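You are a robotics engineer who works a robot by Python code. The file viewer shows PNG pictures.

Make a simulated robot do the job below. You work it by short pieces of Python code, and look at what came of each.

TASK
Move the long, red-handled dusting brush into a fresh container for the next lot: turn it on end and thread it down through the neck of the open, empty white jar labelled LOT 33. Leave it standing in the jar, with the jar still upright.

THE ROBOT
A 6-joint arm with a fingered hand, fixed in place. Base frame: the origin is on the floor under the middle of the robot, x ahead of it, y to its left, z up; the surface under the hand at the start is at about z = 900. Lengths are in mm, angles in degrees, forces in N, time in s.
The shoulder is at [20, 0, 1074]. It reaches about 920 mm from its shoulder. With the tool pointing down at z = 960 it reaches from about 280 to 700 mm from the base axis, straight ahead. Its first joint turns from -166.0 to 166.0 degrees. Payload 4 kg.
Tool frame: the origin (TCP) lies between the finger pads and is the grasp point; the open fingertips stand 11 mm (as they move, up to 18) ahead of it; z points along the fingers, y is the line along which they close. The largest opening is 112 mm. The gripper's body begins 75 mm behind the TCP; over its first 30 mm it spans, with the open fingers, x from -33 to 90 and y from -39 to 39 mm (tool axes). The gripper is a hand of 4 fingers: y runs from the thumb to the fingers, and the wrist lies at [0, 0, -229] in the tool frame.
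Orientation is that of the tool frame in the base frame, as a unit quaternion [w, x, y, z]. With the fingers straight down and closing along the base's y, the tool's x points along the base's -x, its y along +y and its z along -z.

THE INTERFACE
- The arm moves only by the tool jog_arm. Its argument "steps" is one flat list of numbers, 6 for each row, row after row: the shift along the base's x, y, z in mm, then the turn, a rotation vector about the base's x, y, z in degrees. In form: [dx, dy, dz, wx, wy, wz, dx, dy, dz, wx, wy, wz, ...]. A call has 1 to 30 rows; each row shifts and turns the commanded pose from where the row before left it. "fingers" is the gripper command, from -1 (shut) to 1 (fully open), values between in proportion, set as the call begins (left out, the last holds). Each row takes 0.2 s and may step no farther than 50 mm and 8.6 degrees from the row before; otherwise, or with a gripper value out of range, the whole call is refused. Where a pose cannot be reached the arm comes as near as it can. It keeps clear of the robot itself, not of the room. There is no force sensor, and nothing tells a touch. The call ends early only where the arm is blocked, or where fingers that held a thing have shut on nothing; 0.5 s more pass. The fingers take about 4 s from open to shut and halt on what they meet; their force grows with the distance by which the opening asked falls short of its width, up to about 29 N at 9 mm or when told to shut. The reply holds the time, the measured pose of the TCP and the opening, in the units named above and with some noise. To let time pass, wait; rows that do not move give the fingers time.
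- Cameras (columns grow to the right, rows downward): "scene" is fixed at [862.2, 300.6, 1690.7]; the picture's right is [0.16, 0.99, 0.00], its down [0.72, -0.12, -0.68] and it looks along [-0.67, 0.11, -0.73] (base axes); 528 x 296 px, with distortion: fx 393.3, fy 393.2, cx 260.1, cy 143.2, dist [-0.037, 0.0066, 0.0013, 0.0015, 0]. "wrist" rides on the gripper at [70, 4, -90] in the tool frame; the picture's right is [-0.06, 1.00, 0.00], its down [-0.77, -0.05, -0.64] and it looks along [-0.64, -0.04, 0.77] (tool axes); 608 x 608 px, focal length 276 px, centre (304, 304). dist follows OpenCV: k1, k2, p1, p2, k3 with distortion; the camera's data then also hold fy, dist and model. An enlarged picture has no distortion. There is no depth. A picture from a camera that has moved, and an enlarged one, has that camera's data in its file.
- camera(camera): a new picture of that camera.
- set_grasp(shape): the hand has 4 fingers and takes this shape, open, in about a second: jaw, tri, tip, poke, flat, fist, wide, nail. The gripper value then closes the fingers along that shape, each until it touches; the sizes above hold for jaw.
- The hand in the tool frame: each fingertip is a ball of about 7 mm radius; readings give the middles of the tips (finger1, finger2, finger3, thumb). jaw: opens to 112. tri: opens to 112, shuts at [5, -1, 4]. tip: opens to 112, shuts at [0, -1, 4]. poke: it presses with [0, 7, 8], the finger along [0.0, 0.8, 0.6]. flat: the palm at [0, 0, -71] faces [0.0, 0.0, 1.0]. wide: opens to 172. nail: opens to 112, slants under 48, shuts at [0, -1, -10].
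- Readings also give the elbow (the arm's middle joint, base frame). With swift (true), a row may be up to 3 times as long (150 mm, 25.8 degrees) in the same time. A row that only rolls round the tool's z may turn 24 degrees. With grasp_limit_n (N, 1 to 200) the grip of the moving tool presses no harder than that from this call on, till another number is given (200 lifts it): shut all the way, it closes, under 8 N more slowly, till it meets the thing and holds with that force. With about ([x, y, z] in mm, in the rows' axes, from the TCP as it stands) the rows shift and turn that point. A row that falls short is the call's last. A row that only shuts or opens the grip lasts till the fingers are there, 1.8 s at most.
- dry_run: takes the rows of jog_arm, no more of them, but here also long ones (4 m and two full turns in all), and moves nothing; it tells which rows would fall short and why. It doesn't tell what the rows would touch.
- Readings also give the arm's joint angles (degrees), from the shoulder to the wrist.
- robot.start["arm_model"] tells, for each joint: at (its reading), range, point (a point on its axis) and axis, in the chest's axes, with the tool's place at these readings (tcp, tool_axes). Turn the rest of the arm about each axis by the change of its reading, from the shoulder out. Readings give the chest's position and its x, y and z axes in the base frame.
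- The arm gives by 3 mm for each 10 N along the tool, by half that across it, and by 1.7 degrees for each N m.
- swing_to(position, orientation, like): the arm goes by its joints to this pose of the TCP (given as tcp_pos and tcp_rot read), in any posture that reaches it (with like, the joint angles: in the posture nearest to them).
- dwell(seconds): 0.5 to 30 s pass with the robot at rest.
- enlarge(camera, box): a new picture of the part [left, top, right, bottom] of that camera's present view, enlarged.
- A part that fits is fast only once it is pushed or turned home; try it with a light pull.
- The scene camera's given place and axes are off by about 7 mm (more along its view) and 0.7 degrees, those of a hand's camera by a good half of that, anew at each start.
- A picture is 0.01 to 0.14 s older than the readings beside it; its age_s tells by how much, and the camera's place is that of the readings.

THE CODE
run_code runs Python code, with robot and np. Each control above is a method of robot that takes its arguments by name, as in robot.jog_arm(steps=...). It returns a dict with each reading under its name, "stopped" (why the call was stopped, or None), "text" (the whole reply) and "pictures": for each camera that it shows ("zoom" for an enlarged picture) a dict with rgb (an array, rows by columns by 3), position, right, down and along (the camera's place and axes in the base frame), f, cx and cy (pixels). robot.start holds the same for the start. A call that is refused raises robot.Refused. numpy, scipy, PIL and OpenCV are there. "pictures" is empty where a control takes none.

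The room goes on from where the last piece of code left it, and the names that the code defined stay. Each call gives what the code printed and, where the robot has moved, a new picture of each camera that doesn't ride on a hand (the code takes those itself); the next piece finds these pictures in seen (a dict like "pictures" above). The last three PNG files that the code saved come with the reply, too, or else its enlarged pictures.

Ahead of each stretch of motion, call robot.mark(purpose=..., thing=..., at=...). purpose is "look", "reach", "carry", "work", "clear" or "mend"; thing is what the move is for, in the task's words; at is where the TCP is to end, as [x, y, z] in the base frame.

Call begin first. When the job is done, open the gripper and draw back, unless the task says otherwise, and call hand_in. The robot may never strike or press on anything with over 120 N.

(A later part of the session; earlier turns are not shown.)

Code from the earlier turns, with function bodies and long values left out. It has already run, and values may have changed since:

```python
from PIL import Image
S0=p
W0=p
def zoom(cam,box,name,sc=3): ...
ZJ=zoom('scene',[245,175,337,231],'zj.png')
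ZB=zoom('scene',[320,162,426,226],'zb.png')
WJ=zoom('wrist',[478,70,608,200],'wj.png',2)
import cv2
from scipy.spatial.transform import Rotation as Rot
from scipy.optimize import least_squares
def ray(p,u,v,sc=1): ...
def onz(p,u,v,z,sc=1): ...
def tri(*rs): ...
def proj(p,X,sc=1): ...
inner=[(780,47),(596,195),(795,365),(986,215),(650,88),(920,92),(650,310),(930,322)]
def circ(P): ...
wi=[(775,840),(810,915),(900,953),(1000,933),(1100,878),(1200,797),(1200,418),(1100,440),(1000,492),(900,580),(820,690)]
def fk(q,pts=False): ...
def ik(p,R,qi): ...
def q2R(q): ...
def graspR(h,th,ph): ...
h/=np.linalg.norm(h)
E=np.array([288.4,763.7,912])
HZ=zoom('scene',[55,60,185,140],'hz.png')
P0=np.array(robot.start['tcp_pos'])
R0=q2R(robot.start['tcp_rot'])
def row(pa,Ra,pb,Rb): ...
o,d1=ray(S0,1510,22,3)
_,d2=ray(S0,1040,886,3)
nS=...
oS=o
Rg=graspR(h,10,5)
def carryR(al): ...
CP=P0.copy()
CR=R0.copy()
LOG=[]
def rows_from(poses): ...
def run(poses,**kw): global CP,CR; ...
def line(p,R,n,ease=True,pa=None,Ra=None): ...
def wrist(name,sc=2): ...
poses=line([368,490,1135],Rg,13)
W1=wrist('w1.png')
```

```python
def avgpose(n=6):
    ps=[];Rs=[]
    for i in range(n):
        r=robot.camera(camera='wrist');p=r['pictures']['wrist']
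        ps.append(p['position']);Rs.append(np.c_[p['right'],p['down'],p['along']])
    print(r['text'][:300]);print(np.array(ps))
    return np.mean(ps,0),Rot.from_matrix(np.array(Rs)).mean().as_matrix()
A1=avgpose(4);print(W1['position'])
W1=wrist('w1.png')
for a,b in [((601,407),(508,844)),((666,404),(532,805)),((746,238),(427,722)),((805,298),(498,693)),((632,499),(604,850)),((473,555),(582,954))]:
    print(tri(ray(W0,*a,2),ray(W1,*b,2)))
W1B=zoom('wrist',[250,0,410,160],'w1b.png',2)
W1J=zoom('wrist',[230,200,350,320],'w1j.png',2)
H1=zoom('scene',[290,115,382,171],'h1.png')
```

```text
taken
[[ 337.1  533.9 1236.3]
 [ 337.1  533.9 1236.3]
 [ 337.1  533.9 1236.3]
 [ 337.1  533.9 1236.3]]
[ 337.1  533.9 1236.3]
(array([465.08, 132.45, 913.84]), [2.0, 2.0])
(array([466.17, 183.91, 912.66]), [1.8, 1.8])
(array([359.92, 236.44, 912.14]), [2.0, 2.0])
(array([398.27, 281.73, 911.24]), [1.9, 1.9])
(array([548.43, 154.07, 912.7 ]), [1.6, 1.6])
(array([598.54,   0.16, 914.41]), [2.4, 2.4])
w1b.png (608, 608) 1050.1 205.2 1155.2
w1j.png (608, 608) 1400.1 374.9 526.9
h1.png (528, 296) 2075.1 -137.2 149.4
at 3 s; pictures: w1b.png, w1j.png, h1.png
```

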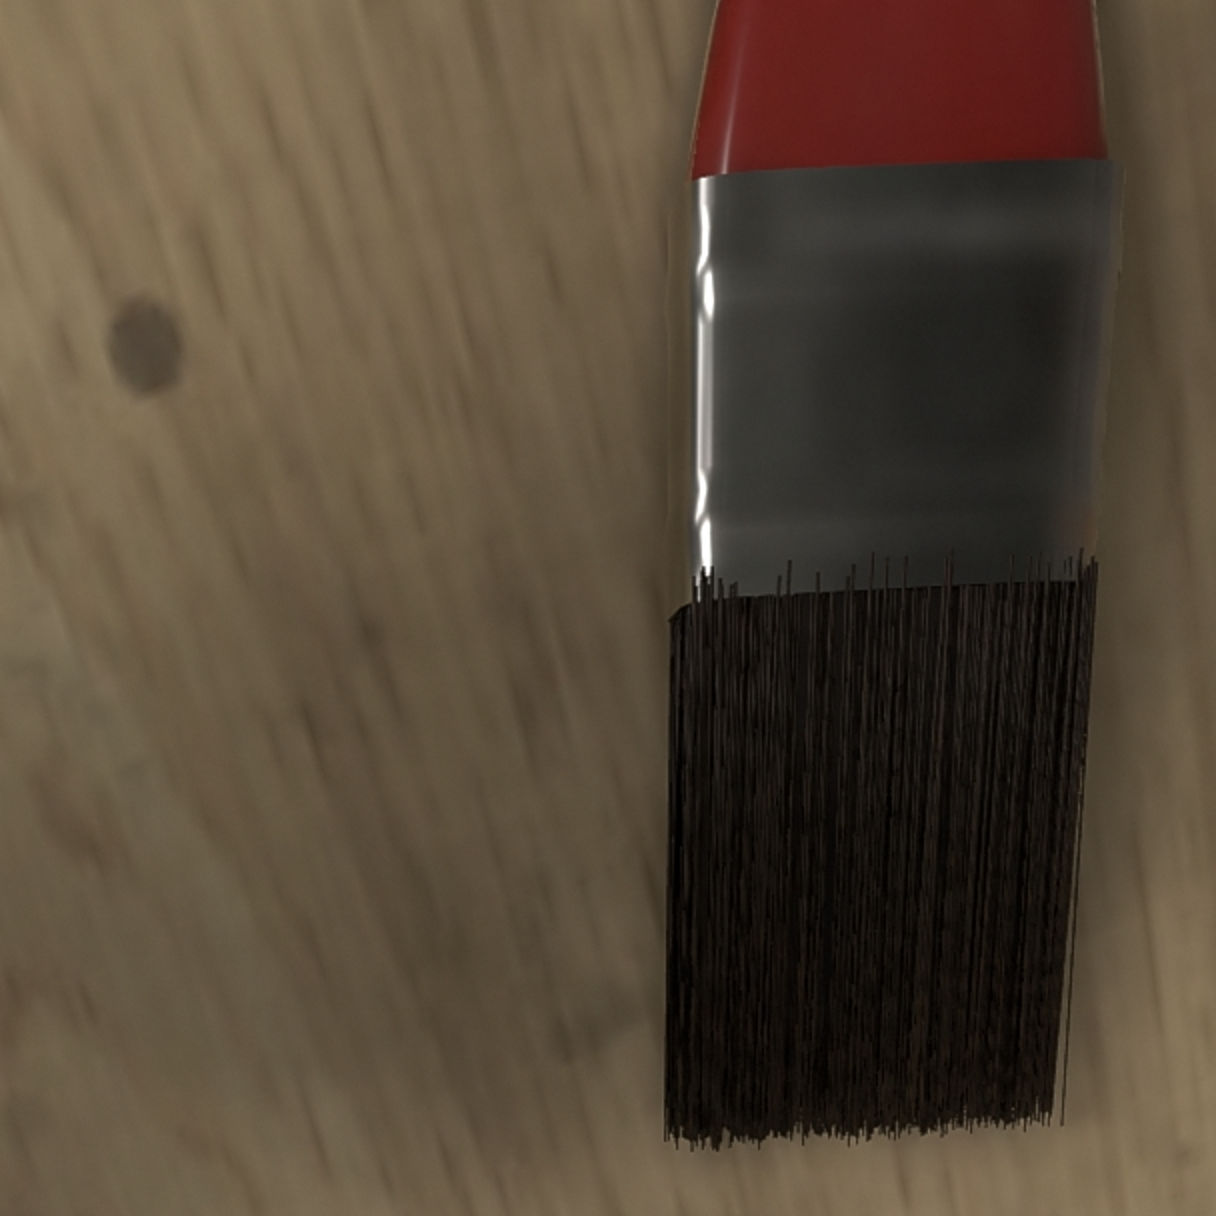

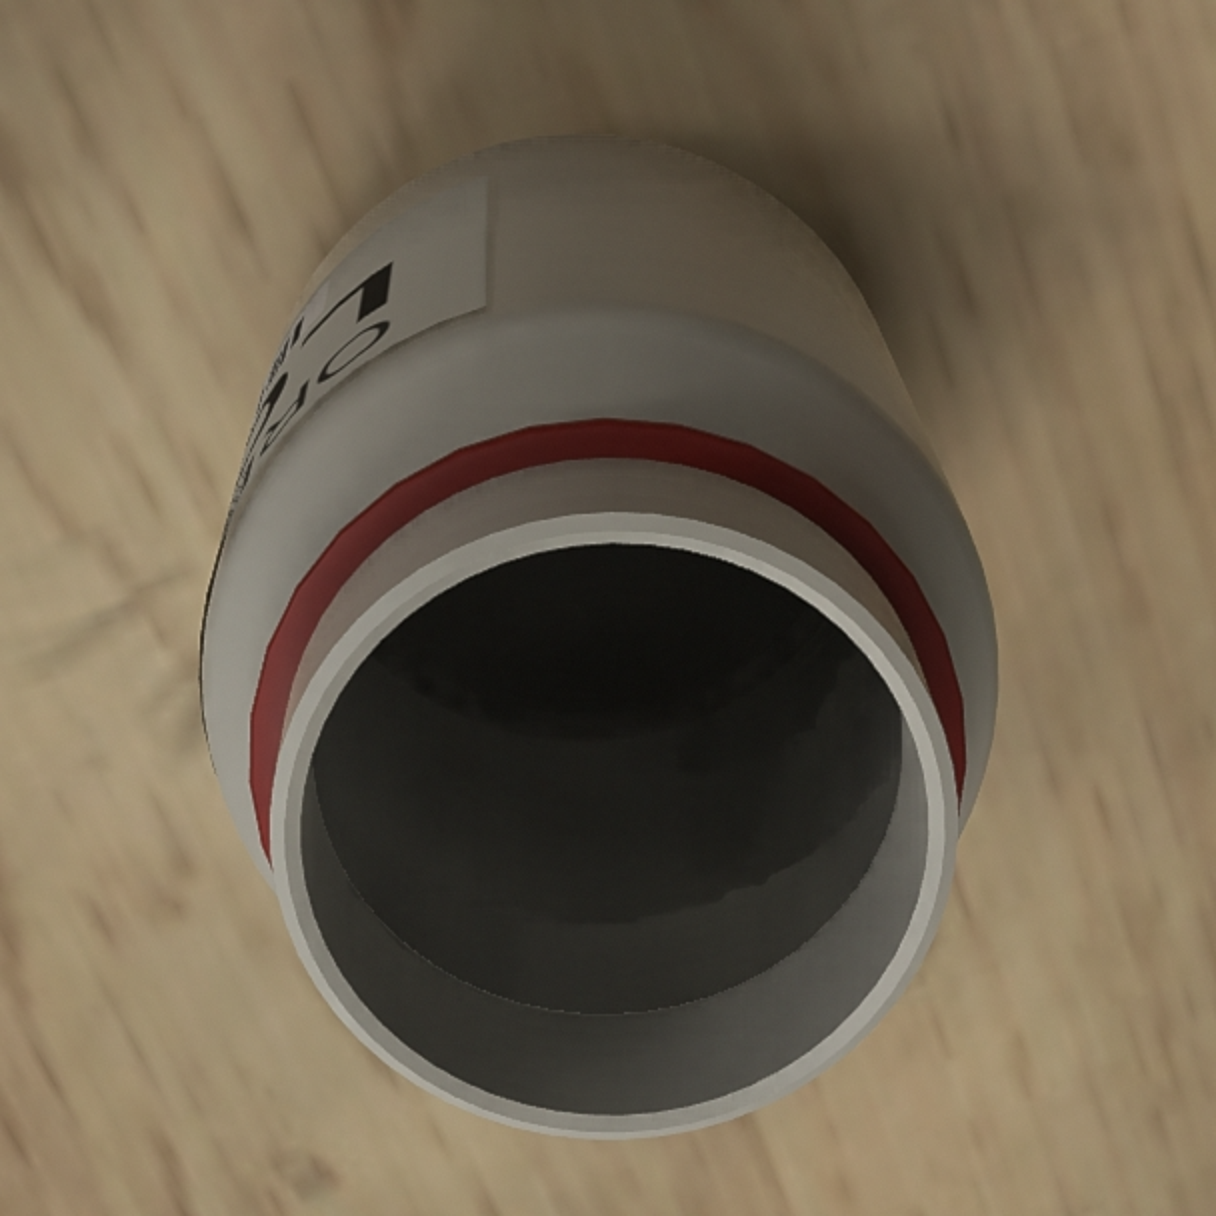

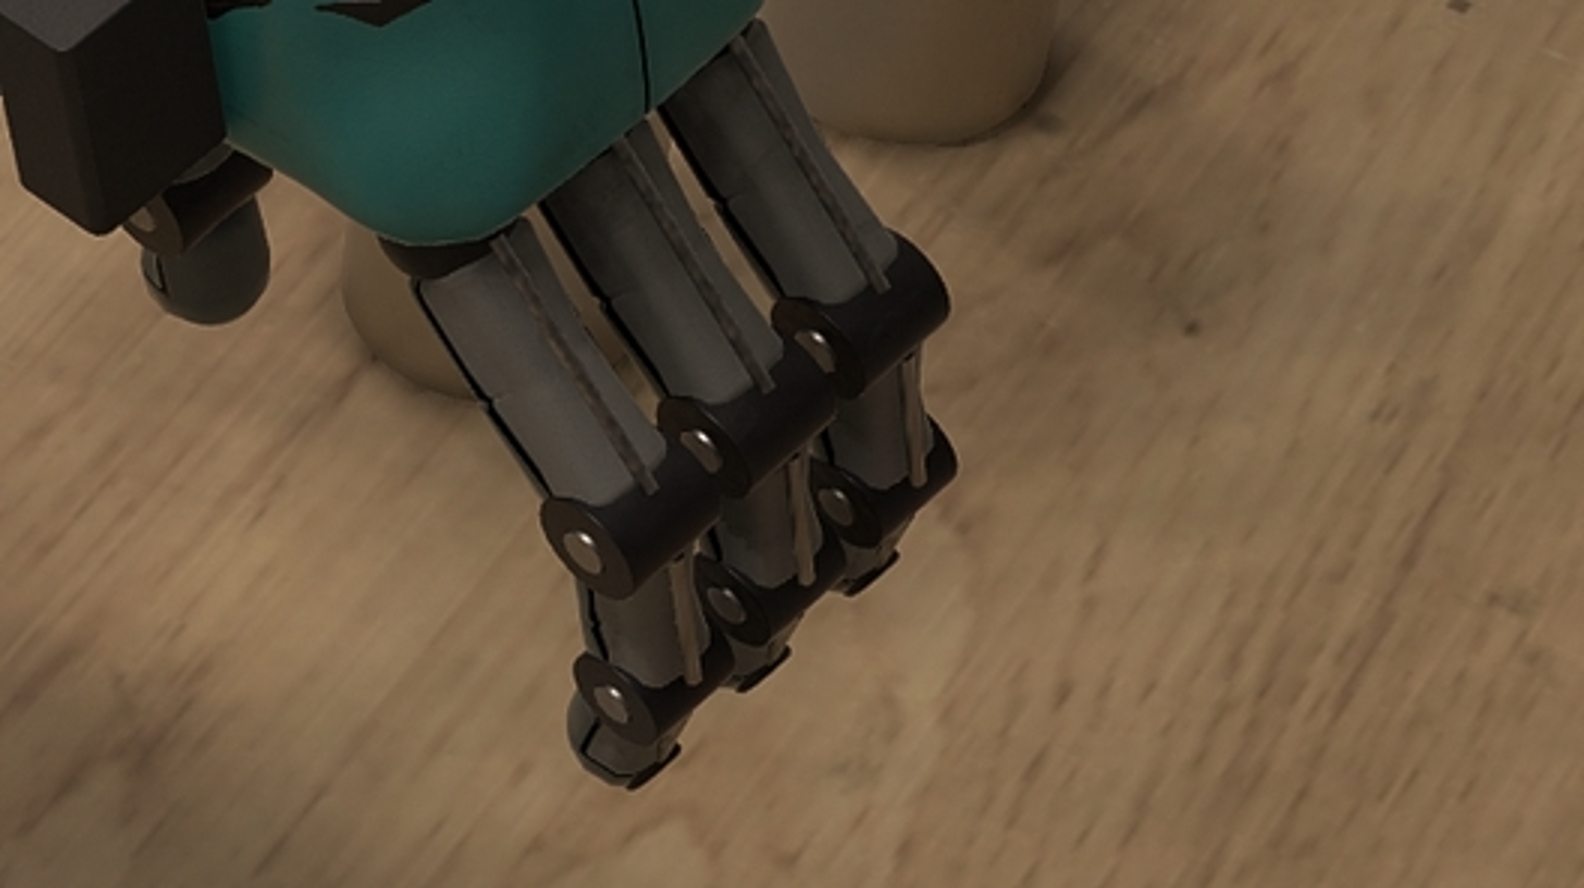

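```python
_ray,_proj=ray,proj
def ray(p,u,v,sc=1): return _ray(p,u/sc,v/sc,1)
def proj(p,X,sc=1): return _proj(p,X,1)*sc
def zq(cam,box): return robot.enlarge(camera=cam,box=box)['pictures']['zoom']
W1T=[zq('wrist',[x,y,x+220,y+220]) for x in (0,194,388) for y in (0,150,300)]
ST=[zq('scene',[x,y,x+160,y+90]) for x in (100,190,280) for y in (140,206)]
F1=zoom('wrist',[385,210,515,340],'f1.png',2)
T1=zoom('wrist',[160,260,260,360],'t1.png',2)
r1=LOG[-1];P1=np.array(r1['tcp_pos']);R1=q2R(r1['tcp_rot'])
for t in r1['fingertips']:
    X=P1+R1@np.array(t);print(proj(F1,X,2),proj(T1,X,2),proj(H1,X,3))
for W,P,R in((W0,P0,R0),(W1,P1,R1)):
    print(R.T@(W['position']-P));print(100*R.T@np.c_[W['right'],W['down'],W['along']])
print(fk(np.array(r1['joint angles']))[0])
```

```text
f1.png (608, 608) 1292.4 -378.8 439.6
t1.png (608, 608) 1680.2 875.5 267.5
[[341.53 218.59]] [[3179.93 -323.83]] [[875.48 550.36]]
[[253.74 621.96]] [[3065.81  200.57]] [[763.75 652.98]]
[[171.4  944.32]] [[2958.76  619.65]] [[647.85 746.54]]
[[-1746.75   745.33]] [[465.04 360.96]] [[239.7 265.2]]
[ 68.9   4.3 -89. ]
[[ -6.37 -76.42 -64.18]
 [ 99.8   -4.91  -4.05]
 [ -0.04 -64.31  76.58]]
[ 67.66   3.46 -90.44]
[[ -6.32 -76.46 -64.14]
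 [ 99.8   -4.86  -4.04]
 [ -0.03 -64.27  76.62]]
[ 367.22  492.19 1134.2 ]
at 3 s; pictures: f1.png, t1.png
```

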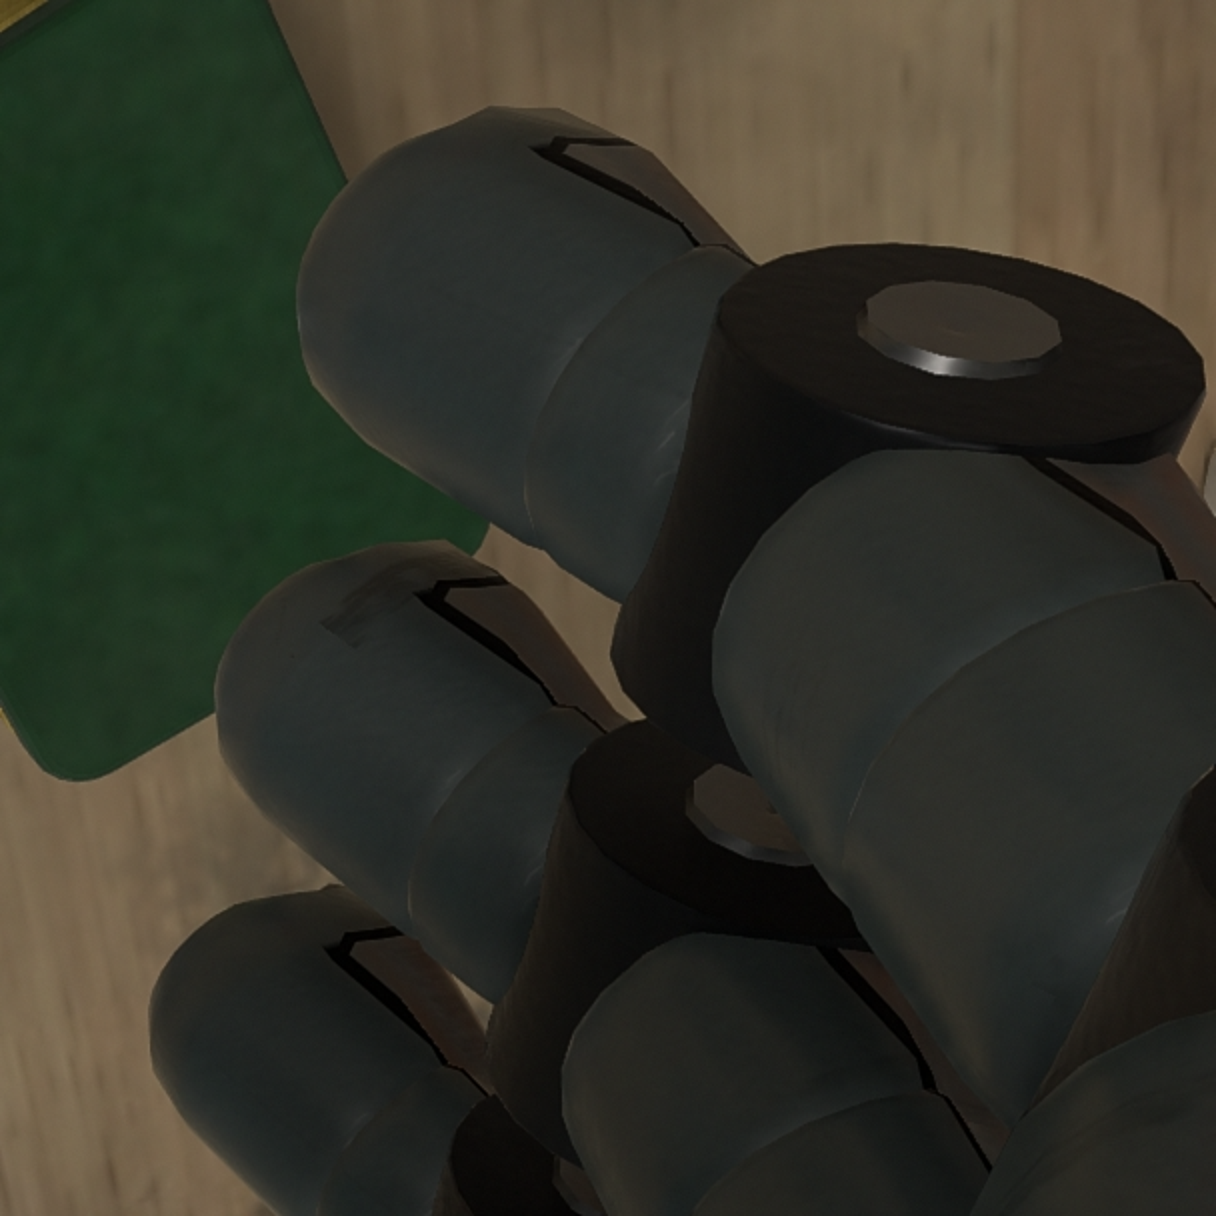

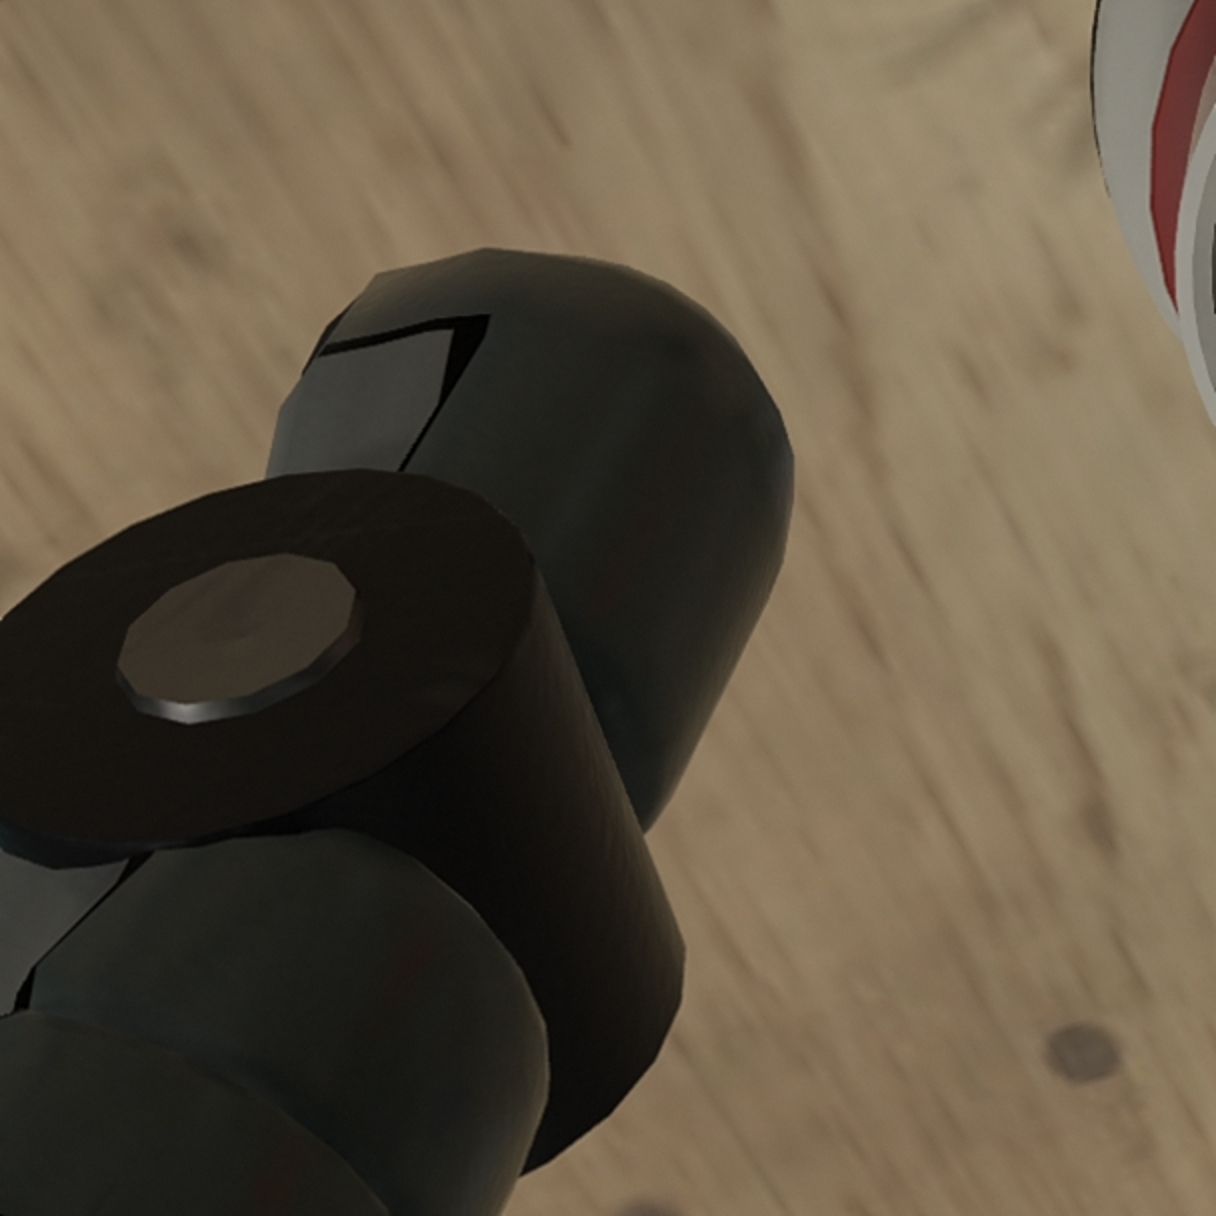

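```python
GX0,GY0,GN,GM=200,50,450,750
def ortho(pics,z=908):
    xs,ys=np.meshgrid(np.arange(GN)+GX0,np.arange(GM)+GY0,indexing='ij')
    X=np.c_[xs.ravel(),ys.ravel(),np.full(xs.size,z)].astype(float)
    out=np.zeros((GN,GM,3),np.uint8);m=np.zeros((GN,GM),bool)
    for p in pics:
        uv=proj(p,X).reshape(GN,GM,2).astype(np.float32)-0.5
        hh,ww=p['rgb'].shape[:2]
        ok=(uv[...,0]>1)&(uv[...,0]<ww-2)&(uv[...,1]>1)&(uv[...,1]<hh-2)&(((X-p['position'])@p['along']).reshape(GN,GM)>0)
        im=cv2.remap(p['rgb'],uv[...,0],uv[...,1],cv2.INTER_CUBIC).astype(float)
        ov=ok&m
        if ov.sum()>500: im*=out[ov].mean(0)/im[ov].mean(0)
        out[ok]=np.clip(im[ok],0,255);m|=ok
    return out,m
def hp(o):
    g=np.log(cv2.cvtColor(o,cv2.COLOR_RGB2GRAY).astype(np.float32)+5)
    return cv2.GaussianBlur(g,(0,0),1.3)-cv2.GaussianBlur(g,(0,0),6)
def wood(o,m):
    f=o.astype(float)+1;rb=f[...,0]/f[...,2];rg=f[...,0]/f[...,1]
    w=m&(rb>1.25)&(rb<2.1)&(rg>1.05)&(rg<1.45)&(f[...,0]>55)
    return cv2.erode(cv2.morphologyEx(w.astype(np.uint8),cv2.MORPH_CLOSE,np.ones((9,9))),np.ones((11,11)))>0
VIEWS={'S':[ZB]+ST,'W0':[W0,WJ],'W1':[W1]+W1T}
VIEWS['S']=ST
OR={k:ortho(v) for k,v in VIEWS.items()}
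Image.fromarray(np.vstack([OR[k][0]*(0.5+0.5*wood(*OR[k]))[...,None] for k in OR]).astype(np.uint8)).save('o.png')
def ncam(p,X):
    d=np.array(X,float)-p['position'];return np.array([d@p['right'],d@p['down']])/(d@p['along'])
def matches(a,b,hs=20,sr=16,thr=0.62):
    A,B=hp(OR[a][0]),hp(OR[b][0]);ma,mb=wood(*OR[a]),wood(*OR[b]);out=[]
    for i in range(hs+sr,GN-hs-sr,18):
        for j in range(hs+sr,GM-hs-sr,18):
            if not(ma[i-hs:i+hs+1,j-hs:j+hs+1].all() and mb[i-hs:i+hs+1,j-hs:j+hs+1].all()):continue
            c=cv2.matchTemplate(B[i-hs-sr:i+hs+sr+1,j-hs-sr:j+hs+sr+1],A[i-hs:i+hs+1,j-hs:j+hs+1],cv2.TM_CCOEFF_NORMED)
            u,v=np.unravel_index(c.argmax(),c.shape)
            if c[u,v]<thr or min(u,v)==0 or max(u,v)==2*sr:continue
            du=0.5*(c[u-1,v]-c[u+1,v])/(c[u-1,v]-2*c[u,v]+c[u+1,v]);dv=0.5*(c[u,v-1]-c[u,v+1])/(c[u,v-1]-2*c[u,v]+c[u,v+1])
            Xa=np.array([i+GX0,j+GY0,908.]);Xb=Xa+[u+du-sr,v+dv-sr,0]
            out.append(np.r_[ncam(VIEWS[a][0],Xa),ncam(VIEWS[b][0],Xb),Xa[:2],(Xb-Xa)[:2],c[u,v]])
    return np.array(out)
MT={}
for a,b in [('S','W0'),('S','W1'),('W0','W1')]:
    MT[a,b]=matches(a,b);print(a,b,len(MT[a,b]));print(MT[a,b][::max(1,len(MT[a,b])//8),4:])
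```

```text
S W0 149
[[290.   302.    -0.98  -1.94   0.83]
 [326.   356.     0.35  -0.59   0.96]
 [362.   338.     0.25  -0.77   0.97]
 [398.   266.     0.25  -1.91   0.98]
 [416.   374.     1.98  -0.8    0.98]
 [452.   194.     0.61  -4.03   0.98]
 [470.   212.     1.09  -3.86   0.96]
 [488.   230.     1.56  -3.29   0.95]
 [506.   374.     3.67  -1.1    0.94]]
S W1 128
[[236.   374.     1.69  -3.24   0.94]
 [254.   518.     4.44   0.29   0.92]
 [308.   554.     5.81   0.     0.98]
 [380.   500.     6.92  -2.96   0.75]
 [416.   284.     4.73  -7.02   0.98]
 [452.   248.     5.75  -9.07   0.96]
 [470.   338.     7.08  -5.88   0.96]
 [488.   410.     8.11  -3.73   0.95]]
W0 W1 174
[[308.   392.     2.86  -2.28   0.97]
 [416.   212.     3.83  -6.38   0.95]
 [452.   248.     4.58  -6.22   0.96]
 [488.   194.     4.87  -7.25   0.99]
 [506.   248.     4.87  -6.1    0.98]
 [524.   302.     4.6   -5.41   0.97]
 [542.   356.     5.04  -4.79   0.94]
 [560.   374.     4.3   -3.77   0.95]
 [596.   302.     4.86  -5.31   0.93]]
at 3 s; pictures: o.png
```

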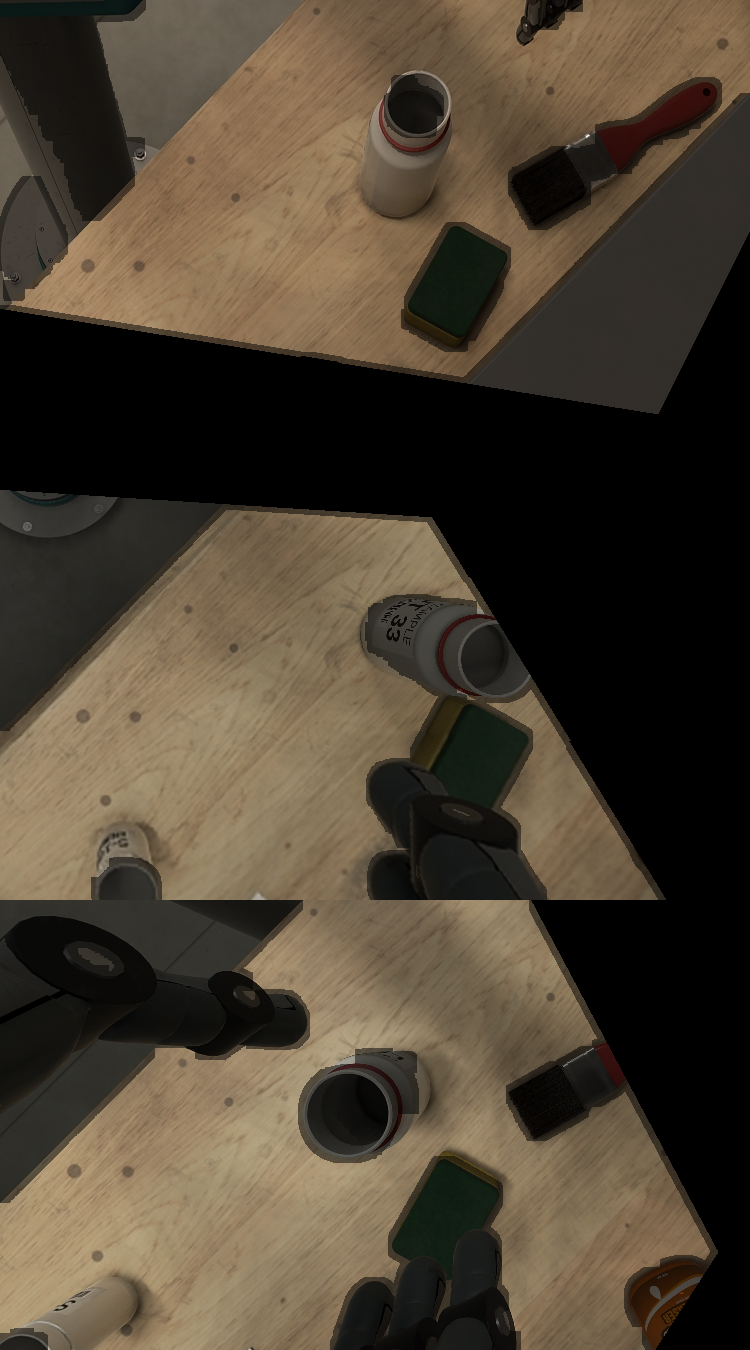

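```python
def Rc(p):
    return Rot.from_matrix(np.c_[p['right'],p['down'],p['along']]).as_matrix()
def corr(p,x,view=None):
    sc=abs(p['position'][2]-1690.7)<0.2
    e=x[0:6] if sc else x[6:12]
    R=Rc(p);pos=p['position']+R@e[:3];R=R@Rot.from_rotvec(e[3:],degrees=True).as_matrix()
    if view in WV:
        k=13+6*WV.index(view);pos=pos+x[k:k+3];R=Rot.from_rotvec(x[k+3:k+6],degrees=True).as_matrix()@R
    q=dict(p);q.update(position=pos,right=R[:,0],down=R[:,1],along=R[:,2]);return q
def hit(p,n,z):
    d=n[:,:1]*p['right']+n[:,1:]*p['down']+p['along'];return (p['position']+d*((z-p['position'][2])/d[:,2])[:,None])[:,:2]
CT=np.array([69.6,4,-89.8]);RCT=R0.T@Rc(W0)
def toolpose(W):
    R=Rc(W)@RCT.T;return W['position']-R@CT,R
Pa,Ra=toolpose(W0);Pb,Rb=toolpose(W1);print(Pa,Pb)
TIPS=[(F1,(492,297),2,Pb+Rb@[19.2,44.1,5]),(F1,(388,700),2,Pb+Rb@[0,44.1,5]),(F1,(303,1035),2,Pb+Rb@[-19.2,44.1,5]),(T1,(549,482),2,Pb+Rb@[0,-45.5,2.8]),
      (H1,(207,262),3,Pb+Rb@[0,-45.5,2.8]),(H1,(624,727),3,Pb+Rb@[-19.2,44.1,5]),(HZ,(1205,720),3,Pa+Ra@[-19.2,62.3,5]),(HZ,(340,732),3,Pa+Ra@[0,-64.2,2.7])]
WV=['W0','W1']
def solve(st=1.0,sp=0.5,sr=0.05):
    def f(x):
        r=[x[0:3]/[5,5,8],x[3:6]/0.5,x[6:9]/[3,3,4],x[9:12]/0.3]
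        for i in range(len(WV)): r+=[x[13+6*i:16+6*i]/sp,x[16+6*i:19+6*i]/sr]
        for (a,b),m in MT.items():
            if len(m): 
                d=(hit(corr(VIEWS[a][0],x,a),m[:,0:2],x[12])-hit(corr(VIEWS[b][0],x,b),m[:,2:4],x[12])).ravel()
                r.append(np.sign(d)*np.sqrt(np.log1p((d/0.5)**2))*0.6)
        for p,uv,sc,X in TIPS:
            q=corr(p,x);r.append((proj(q,X,sc)[0]-uv)/sc/p['f']*((X-q['position'])@q['along'])/st)
        return np.concatenate(r)
    x=np.zeros(13+6*len(WV));x[12]=908
    s=least_squares(f,x);sd=np.sqrt(np.diag(np.linalg.inv(s.jac.T@s.jac)))
    print('scene',s.x[:6],'wrist',s.x[6:12],'table',s.x[12],sd[12],'views',s.x[13:]);print('tips',s.fun[-2*len(TIPS):]*st)
    for (a,b),m in MT.items():
        if len(m):print(a,b,np.median(np.abs(hit(corr(VIEWS[a][0],s.x,a),m[:,0:2],s.x[12])-hit(corr(VIEWS[b][0],s.x,b),m[:,2:4],s.x[12]))))
    return s.x
XC=solve(100);XC=solve()
w1i=[(620,543),(300,830),(618,1114),(930,835),(400,622),(835,622),(400,1040),(830,1040)]
def jar():
  for z in (1015,1018,1021,1024):
    print(z,circ(np.array([onz(corr(ZJ,XC),*a,z,3) for a in inner]))[:2],circ(np.array([onz(corr(WJ,XC,'W0'),*a,z,2) for a in wi]))[:2],circ(np.array([onz(corr(W1J,XC,'W1'),*a,z,2) for a in w1i]))[:2])
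jar()
for a,b in [((346,207),(146,346)),((668,353),(697,177)),((862,520),(1106,159)),((650,552),(950,553))]:
    print(tri(ray(corr(ZB,XC),*a,3),ray(corr(W1B,XC,'W1'),*b,2)))
```

```text
[ 374.2  144.2 1261.2] [ 367.72  490.43 1135.82]
scene [ 0.26 -1.48 -9.81 -0.16 -0.09  0.75] wrist [-3.52  1.73  5.36  0.54  0.02  0.21] table 906.5100936464685 3.603396431127182 views [ 0.14  0.05 -0.16 -0.    0.01 -0.01 -0.16 -0.05  0.12  0.01 -0.    0.  ]
tips [-0.91 -3.27 -1.08 -2.95 -1.18 -3.21 -1.39 -2.67  1.93 -0.53  1.24 -0.08
  0.14  0.16 -1.46 -0.73]
S W0 0.1904951612700927
S W1 0.18349611386872766
W0 W1 0.1801907718827067
scene [  0.61  -1.41 -12.75  -0.14  -0.07   0.78] wrist [-4.73 -1.11  4.65  0.55  0.02  0.26] table 902.5320832801549 0.9311631954131513 views [ 0.16  0.06  0.29  0.01 -0.01 -0.01 -0.12  0.03 -0.24  0.02  0.01  0.  ]
tips [-0.03 -0.3  -0.17 -0.09 -0.23 -0.43  0.08  0.22  0.9  -0.28  0.06 -0.09
  0.24  0.52 -0.81 -0.32]
S W0 0.18966144014623865
S W1 0.18556687198352506
W0 W1 0.17484068609215342
1015 (array([382.97, 443.27]), np.float64(53.08999862494089)) (array([382.71, 442.98]), np.float64(52.924147965730434)) (array([383.15, 443.45]), np.float64(53.260496223592234))
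1018 (array([385.1 , 442.64]), np.float64(52.85782260084103)) (array([382.02, 440.28]), np.float64(52.445948544955634)) (array([382.47, 444.66]), np.float64(52.5212377915584))
1021 (array([387.23, 442.02]), np.float64(52.625646576721024)) (array([381.33, 437.57]), np.float64(51.967749124206954)) (array([381.78, 445.87]), np.float64(51.781979359544124))
1024 (array([389.35, 441.39]), np.float64(52.393470552626155)) (array([380.64, 434.86]), np.float64(51.48954970344669)) (array([381.09, 447.08]), np.float64(51.04272092751718))
(array([292.35, 600.74, 902.35]), [0.1, 0.1])
(array([342.75, 641.  , 914.33]), [1.3, 1.3])
(array([382.94, 662.65, 914.68]), [0.3, 0.3])
(array([385.48, 623.39, 919.04]), [0.6, 0.6])
at 3 s; pictures: none, as the robot has not moved
```

```python
ZT=XC[12]
zb=corr(ZB,XC);wb=corr(W1B,XC,'W1')
hole=onz(zb,1163,106,ZT+11,3)
L=[onz(wb,*a,ZT+7,2) for a in [(672,200),(668,610),(666,1130)]];Rr=[onz(wb,*a,ZT+9,2) for a in [(1126,170),(1099,570),(1062,1120)]]
for a,b in zip(L,Rr):print(a,b,(a+b)/2,np.linalg.norm(a-b))
c0=(L[0]+Rr[0])/2;c1=(L[1]+Rr[1])/2;c2=(L[2]+Rr[2])/2
h=hole-c2;h[2]=0;h/=np.linalg.norm(h);lat=np.array([h[1],-h[0],0]);print('h',h*100,hole)
for z in (4,7,10):
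    e=onz(zb,1203,82,ZT+z,3);print('end',e,(e-c0)@h,(e-c1)@h,(e-c2)@h,(e-c1)@lat)
for n,a,z in [('h1',(1030,125),8),('h2',(1145,248),6),('n1',(880,280),8),('n2',(950,365),6),('s1',(760,315),8),('s2',(915,440),6)]:
    X=onz(zb,*a,ZT+z,3)-c0;print(n,X@h,X@lat)
tp=np.array([[19.2,32,5],[0,32,5],[-19.2,32,5],[0,-33,2.8]]);rad=np.array([7,7,7,8])
for s in (18,24,30):
  for th,ph in [(4,7),(5,8),(6,6),(6,7),(8,6),(8,7),(10,5),(10,6),(12,5)]:
    R=graspR(h,th,ph);t=tp@R.T;p=c0-s*h-4*R[:,2];p[2]=ZT+0.3-(t[:,2]-rad).min()
    q,e=ik(p,R,[-60,60,0,40,0,70,30]);print(s,th,ph,p,'tip h',p[2]+t[:,2]-ZT,q[3].round(),round(e,1))
```

```text
[341.14 638.29 909.53] [385.99 663.99 911.53] [363.56 651.14 910.53] 51.72709541195943
[359.03 606.23 909.53] [404.2  633.35 911.53] [381.61 619.79 910.53] 52.72384611546811
[386.4  558.05 909.53] [434.1  583.07 911.53] [410.25 570.56 910.53] 53.91134876620398
h [-50.39  86.37   0.  ] [304.28 752.19 913.53]
end [295.12 765.9  906.53] 133.6122835039388 169.78932397627517 226.7450640841107 -1.076015591138394
end [297.29 764.14 909.53] 130.99895688156195 167.17599735389828 224.13173746173385 -0.0880481764594703
end [299.46 762.39 912.53] 128.38563025918506 164.56267073152142 221.51841083935696 0.8999192382194534
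h1 97.30874461607556 -14.429847949853647
h2 91.5479315787319 16.204670413196503
n1 47.55277692595685 -9.672823998707484
n2 43.421306958421454 9.757792415022585
s1 24.87289761466584 -18.63839282490321
s2 25.544941711266333 16.021895332690875
18 4 7 [372.35 635.11 917.63] tip h [15.37 14.04 12.71  8.3 ] 13.0 2.4
18 5 8 [372.33 635.02 918.19] tip h [16.83 15.18 13.52  8.3 ] 21.0 0.0
18 6 6 [372.49 635.03 917.05] tip h [14.91 12.92 10.92  8.3 ] 15.0 3.0
18 6 7 [372.43 634.99 917.62] tip h [16.04 14.05 12.06  8.3 ] 14.0 0.4
18 8 6 [372.56 634.91 917.04] tip h [15.59 12.93 10.27  8.3 ] 17.0 1.9
18 8 7 [372.5  634.87 917.61] tip h [16.71 14.06 11.41  8.3 ] 23.0 0.0
18 10 5 [372.69 634.82 916.46] tip h [15.13 11.81  8.49  8.3 ] 20.0 3.8
18 10 6 [372.63 634.79 917.02] tip h [16.26 12.94  9.62  8.3 ] 19.0 1.0
18 12 5 [372.76 634.71 916.44] tip h [15.8  11.82  7.84  8.3 ] 21.0 3.0
24 4 7 [375.38 629.93 917.63] tip h [15.37 14.04 12.71  8.3 ] 13.0 0.4
24 5 8 [375.35 629.83 918.19] tip h [16.83 15.18 13.52  8.3 ] 26.0 0.0
24 6 6 [375.51 629.84 917.05] tip h [14.91 12.92 10.92  8.3 ] 15.0 1.2
24 6 7 [375.45 629.81 917.62] tip h [16.04 14.05 12.06  8.3 ] 23.0 0.0
24 8 6 [375.58 629.72 917.04] tip h [15.59 12.93 10.27  8.3 ] 18.0 0.3
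24 8 7 [375.52 629.69 917.61] tip h [16.71 14.06 11.41  8.3 ] 28.0 0.0
24 10 5 [375.71 629.64 916.46] tip h [15.13 11.81  8.49  8.3 ] 20.0 2.2
24 10 6 [375.65 629.61 917.02] tip h [16.26 12.94  9.62  8.3 ] 25.0 0.0
24 12 5 [375.78 629.52 916.44] tip h [15.8  11.82  7.84  8.3 ] 22.0 1.5
30 4 7 [378.4  624.75 917.63] tip h [15.37 14.04 12.71  8.3 ] 22.0 0.0
30 5 8 [378.38 624.65 918.19] tip h [16.83 15.18 13.52  8.3 ] 30.0 0.0
30 6 6 [378.53 624.66 917.05] tip h [14.91 12.92 10.92  8.3 ] 21.0 0.0
30 6 7 [378.47 624.63 917.62] tip h [16.04 14.05 12.06  8.3 ] 28.0 0.0
30 8 6 [378.6  624.54 917.04] tip h [15.59 12.93 10.27  8.3 ] 26.0 0.0
30 8 7 [378.54 624.51 917.61] tip h [16.71 14.06 11.41  8.3 ] 31.0 0.0
30 10 5 [378.73 624.46 916.46] tip h [15.13 11.81  8.49  8.3 ] 21.0 0.7
30 10 6 [378.68 624.42 917.02] tip h [16.26 12.94  9.62  8.3 ] 29.0 0.0
30 12 5 [378.81 624.34 916.44] tip h [15.8  11.82  7.84  8.3 ] 22.0 0.0
at 3 s; pictures: none, as the robot has not moved
```

```python
def grasp(s,th,ph,cl=0.3):
    R=graspR(h,th,ph);t=tp@R.T;p=c0-s*h-4*R[:,2];p[2]=ZT+cl-(t[:,2]-rad).min();return p,R
Pg,Rg=grasp(28,8,6)
radial=np.array([Pg[0]-20,Pg[1],0]);radial/=np.linalg.norm(radial)
Ph=Pg-50*Rg[:,2]-4*h
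print(Pg,Ph,ik(Pg,Rg,[-60,60,0,40,0,70,30]),ik(Ph,Rg,[-60,60,0,40,0,70,30]))
poses=line(Ph,Rg,11)
d=robot.dry_run(steps=rows_from(poses+line(Pg,Rg,4,pa=Ph,Ra=Rg)))['text'];print(d)
if d.startswith('every'):
    robot.mark(purpose='reach',thing='red-handled dusting brush',at=[float(v) for v in Pg])
    r=run(poses,fingers=0.22)
    W2=wrist('w2.png')
    H2=zoom('scene',[310,165,402,221],'h2.png')
```

```text
[377.6  626.27 917.04] [378.65 614.2  966.28] (array([-57.28,  73.78,   0.  ,  24.15, -14.87,  72.55,  41.16]), 5.730992667819527e-13) (array([-56.33,  68.31,   0.  ,  27.17, -17.82,  74.94,  43.25]), 3.644282020788004e-13)
every row is in reach
fingertips at the last pose, as now bent (base frame): [[405.0, 665.0, 919.0], [415.0, 649.0, 916.0], [425.0, 633.0, 914.0], [338.0, 604.0, 909.0]]
time: 5.8
tcp_pos: [377.6, 614.6, 965.6]
tcp_rot: [-0.036, 0.494, 0.865, 0.082]
opening: 67.7
shape: jaw
fingertips: [[19.1, 41.2, 4.7], [0.3, 41.0, 5.1], [-19.2, 40.9, 4.6], [0.2, -41.9, 3.5]]
joint angles: [-56.5, 67.4, 0.0, 29.6, -16.6, 73.2, 42.1]
elbow: [226.6, 310.0, 1189.9]
joints allow a turn about the tool's z of: [130.0, -230.0]
chest position: [-0.5, 0.1, 1073.8]
chest axes: [[1.0, 0.0, 0.0], [0.0, 1.0, 0.0], [0.0, 0.0, 1.0]]
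cmd [378.65 614.2  966.28] err [-1.05  0.4  -0.68] [ 0.29  0.06 -0.13]
h2.png (528, 296) 2071.9 -242.8 -115.0
at 6 s; pictures: scene, w2.png, h2.png
```

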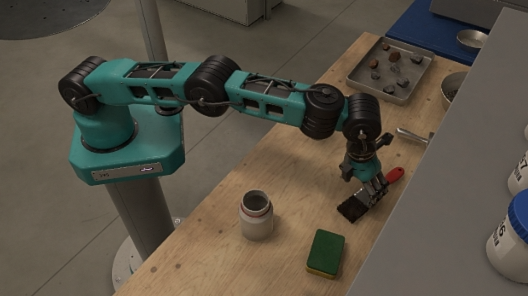

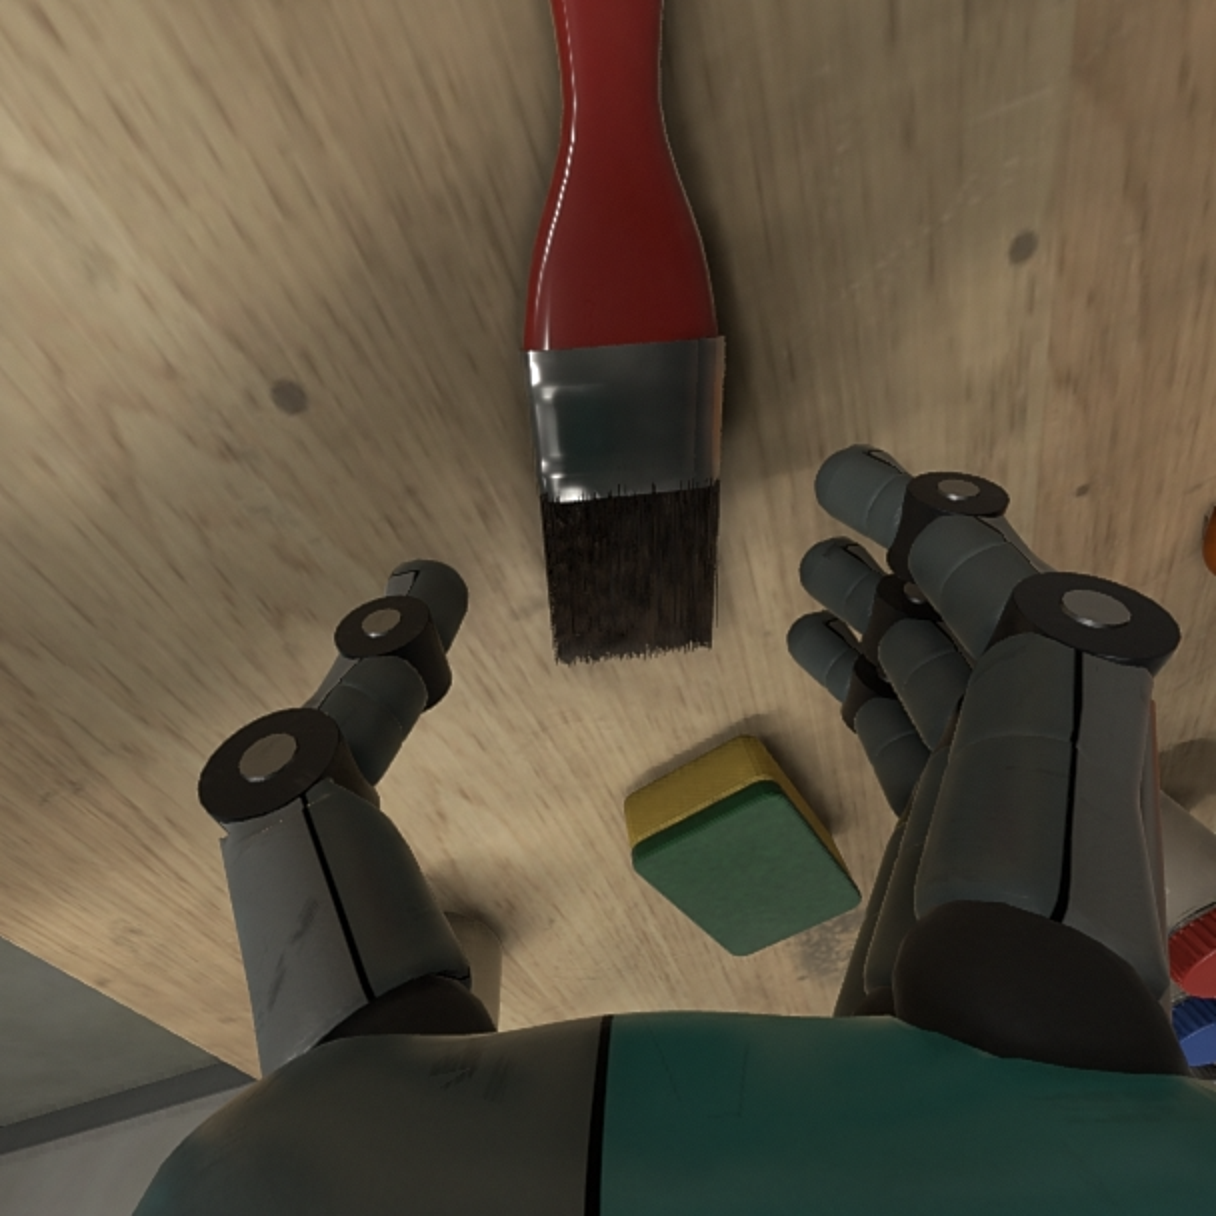

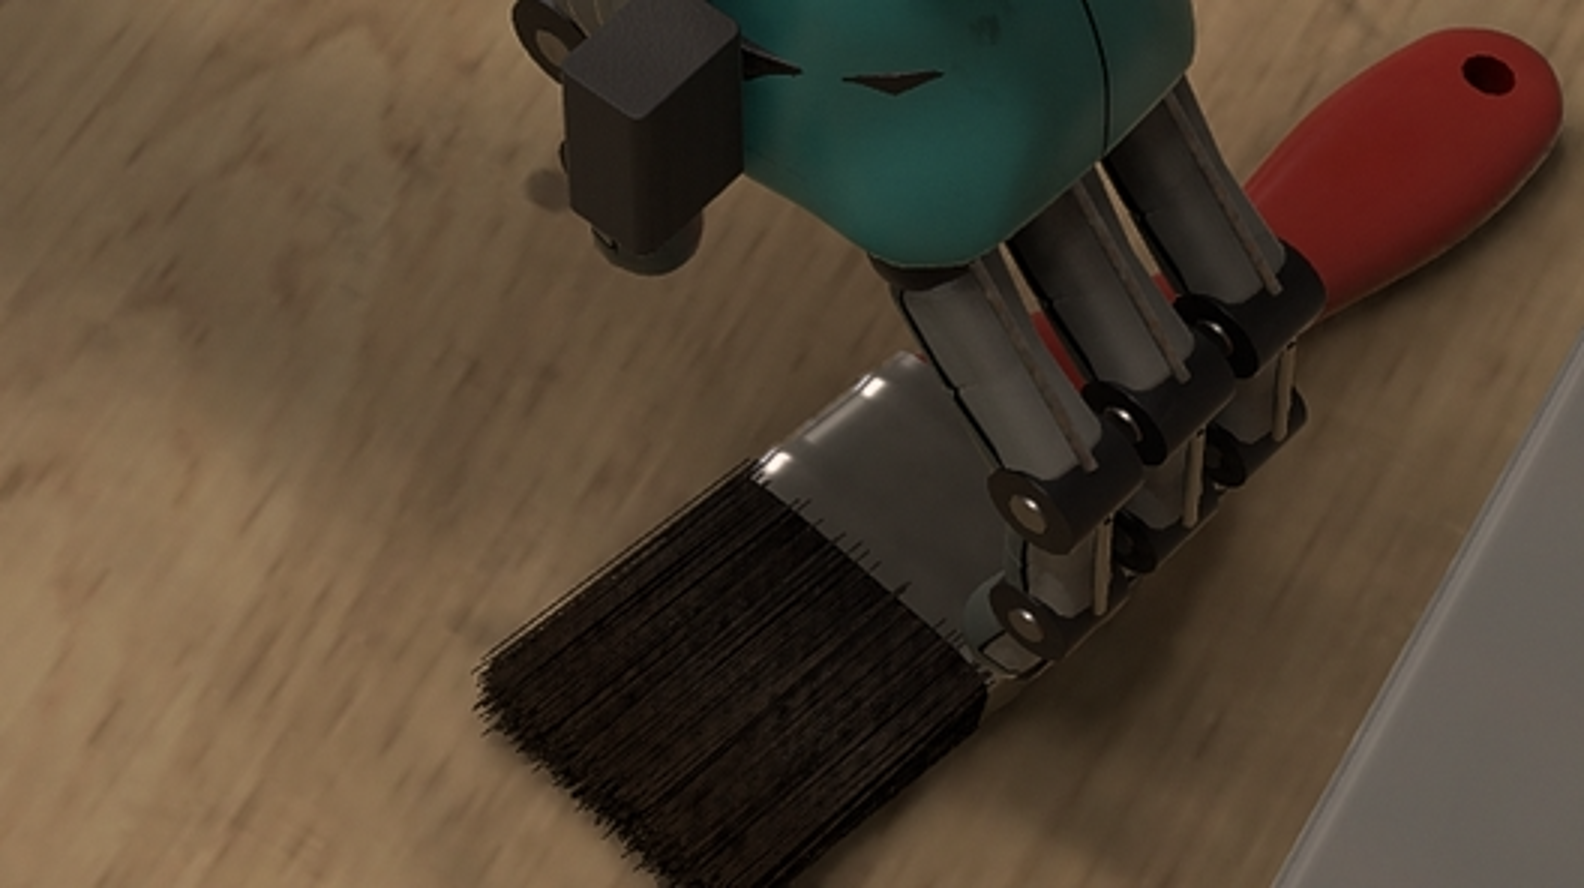

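```python
r=robot.camera(camera='scene');Image.fromarray(r['pictures']['scene']['rgb']).resize((1584,888),Image.LANCZOS).save('s.png')
W2T=[zq('wrist',[x,y,x+220,y+220]) for x in (0,194,388) for y in (0,150,300)]
W2B=zoom('wrist',[220,150,410,340],'w2b.png',2)
ZJ2=zoom('scene',[210,186,302,242],'zj2.png')
VIEWS['W2']=[W2];OR['W2']=ortho([W2],908);WV=['W0','W1','W2']
for a,b in [('S','W2'),('W1','W2')]:
    MT[a,b]=matches(a,b);print(a,b,len(MT[a,b]))
XC=solve();ZT=XC[12]
print(toolpose(W2)[0],fk(np.array(LOG[-1]['joint angles']))[0])
```

```text
w2b.png (608, 608) 884.3 268.8 492.8
zj2.png (528, 296) 2071.9 286.0 -225.5
S W2 37
W1 W2 28
scene [ -0.01  -1.29 -15.06  -0.14   0.02   0.79] wrist [-4.99 -1.09  4.42  0.58  0.    0.32] table 901.3422032631258 0.7519811783083854 views [ 0.08  0.01  0.34  0.01 -0.01 -0.    0.08  1.03 -0.21  0.03 -0.    0.01
 -0.33 -1.12 -0.13 -0.01  0.02 -0.02]
tips [ 0.11 -0.27  0.   -0.09 -0.03 -0.46  0.44  0.31  0.12 -0.35 -0.8  -0.35
  0.48  0.51 -0.23 -0.32]
S W0 0.19272307919794684
S W1 0.1774691694385524
W0 W1 0.1787513046193112
S W2 0.1840702895208608
W1 W2 0.16819173150318534
[378.88 615.35 967.36] [377.42 614.6  964.42]
at 6 s; pictures: s.png, w2b.png, zj2.png
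```

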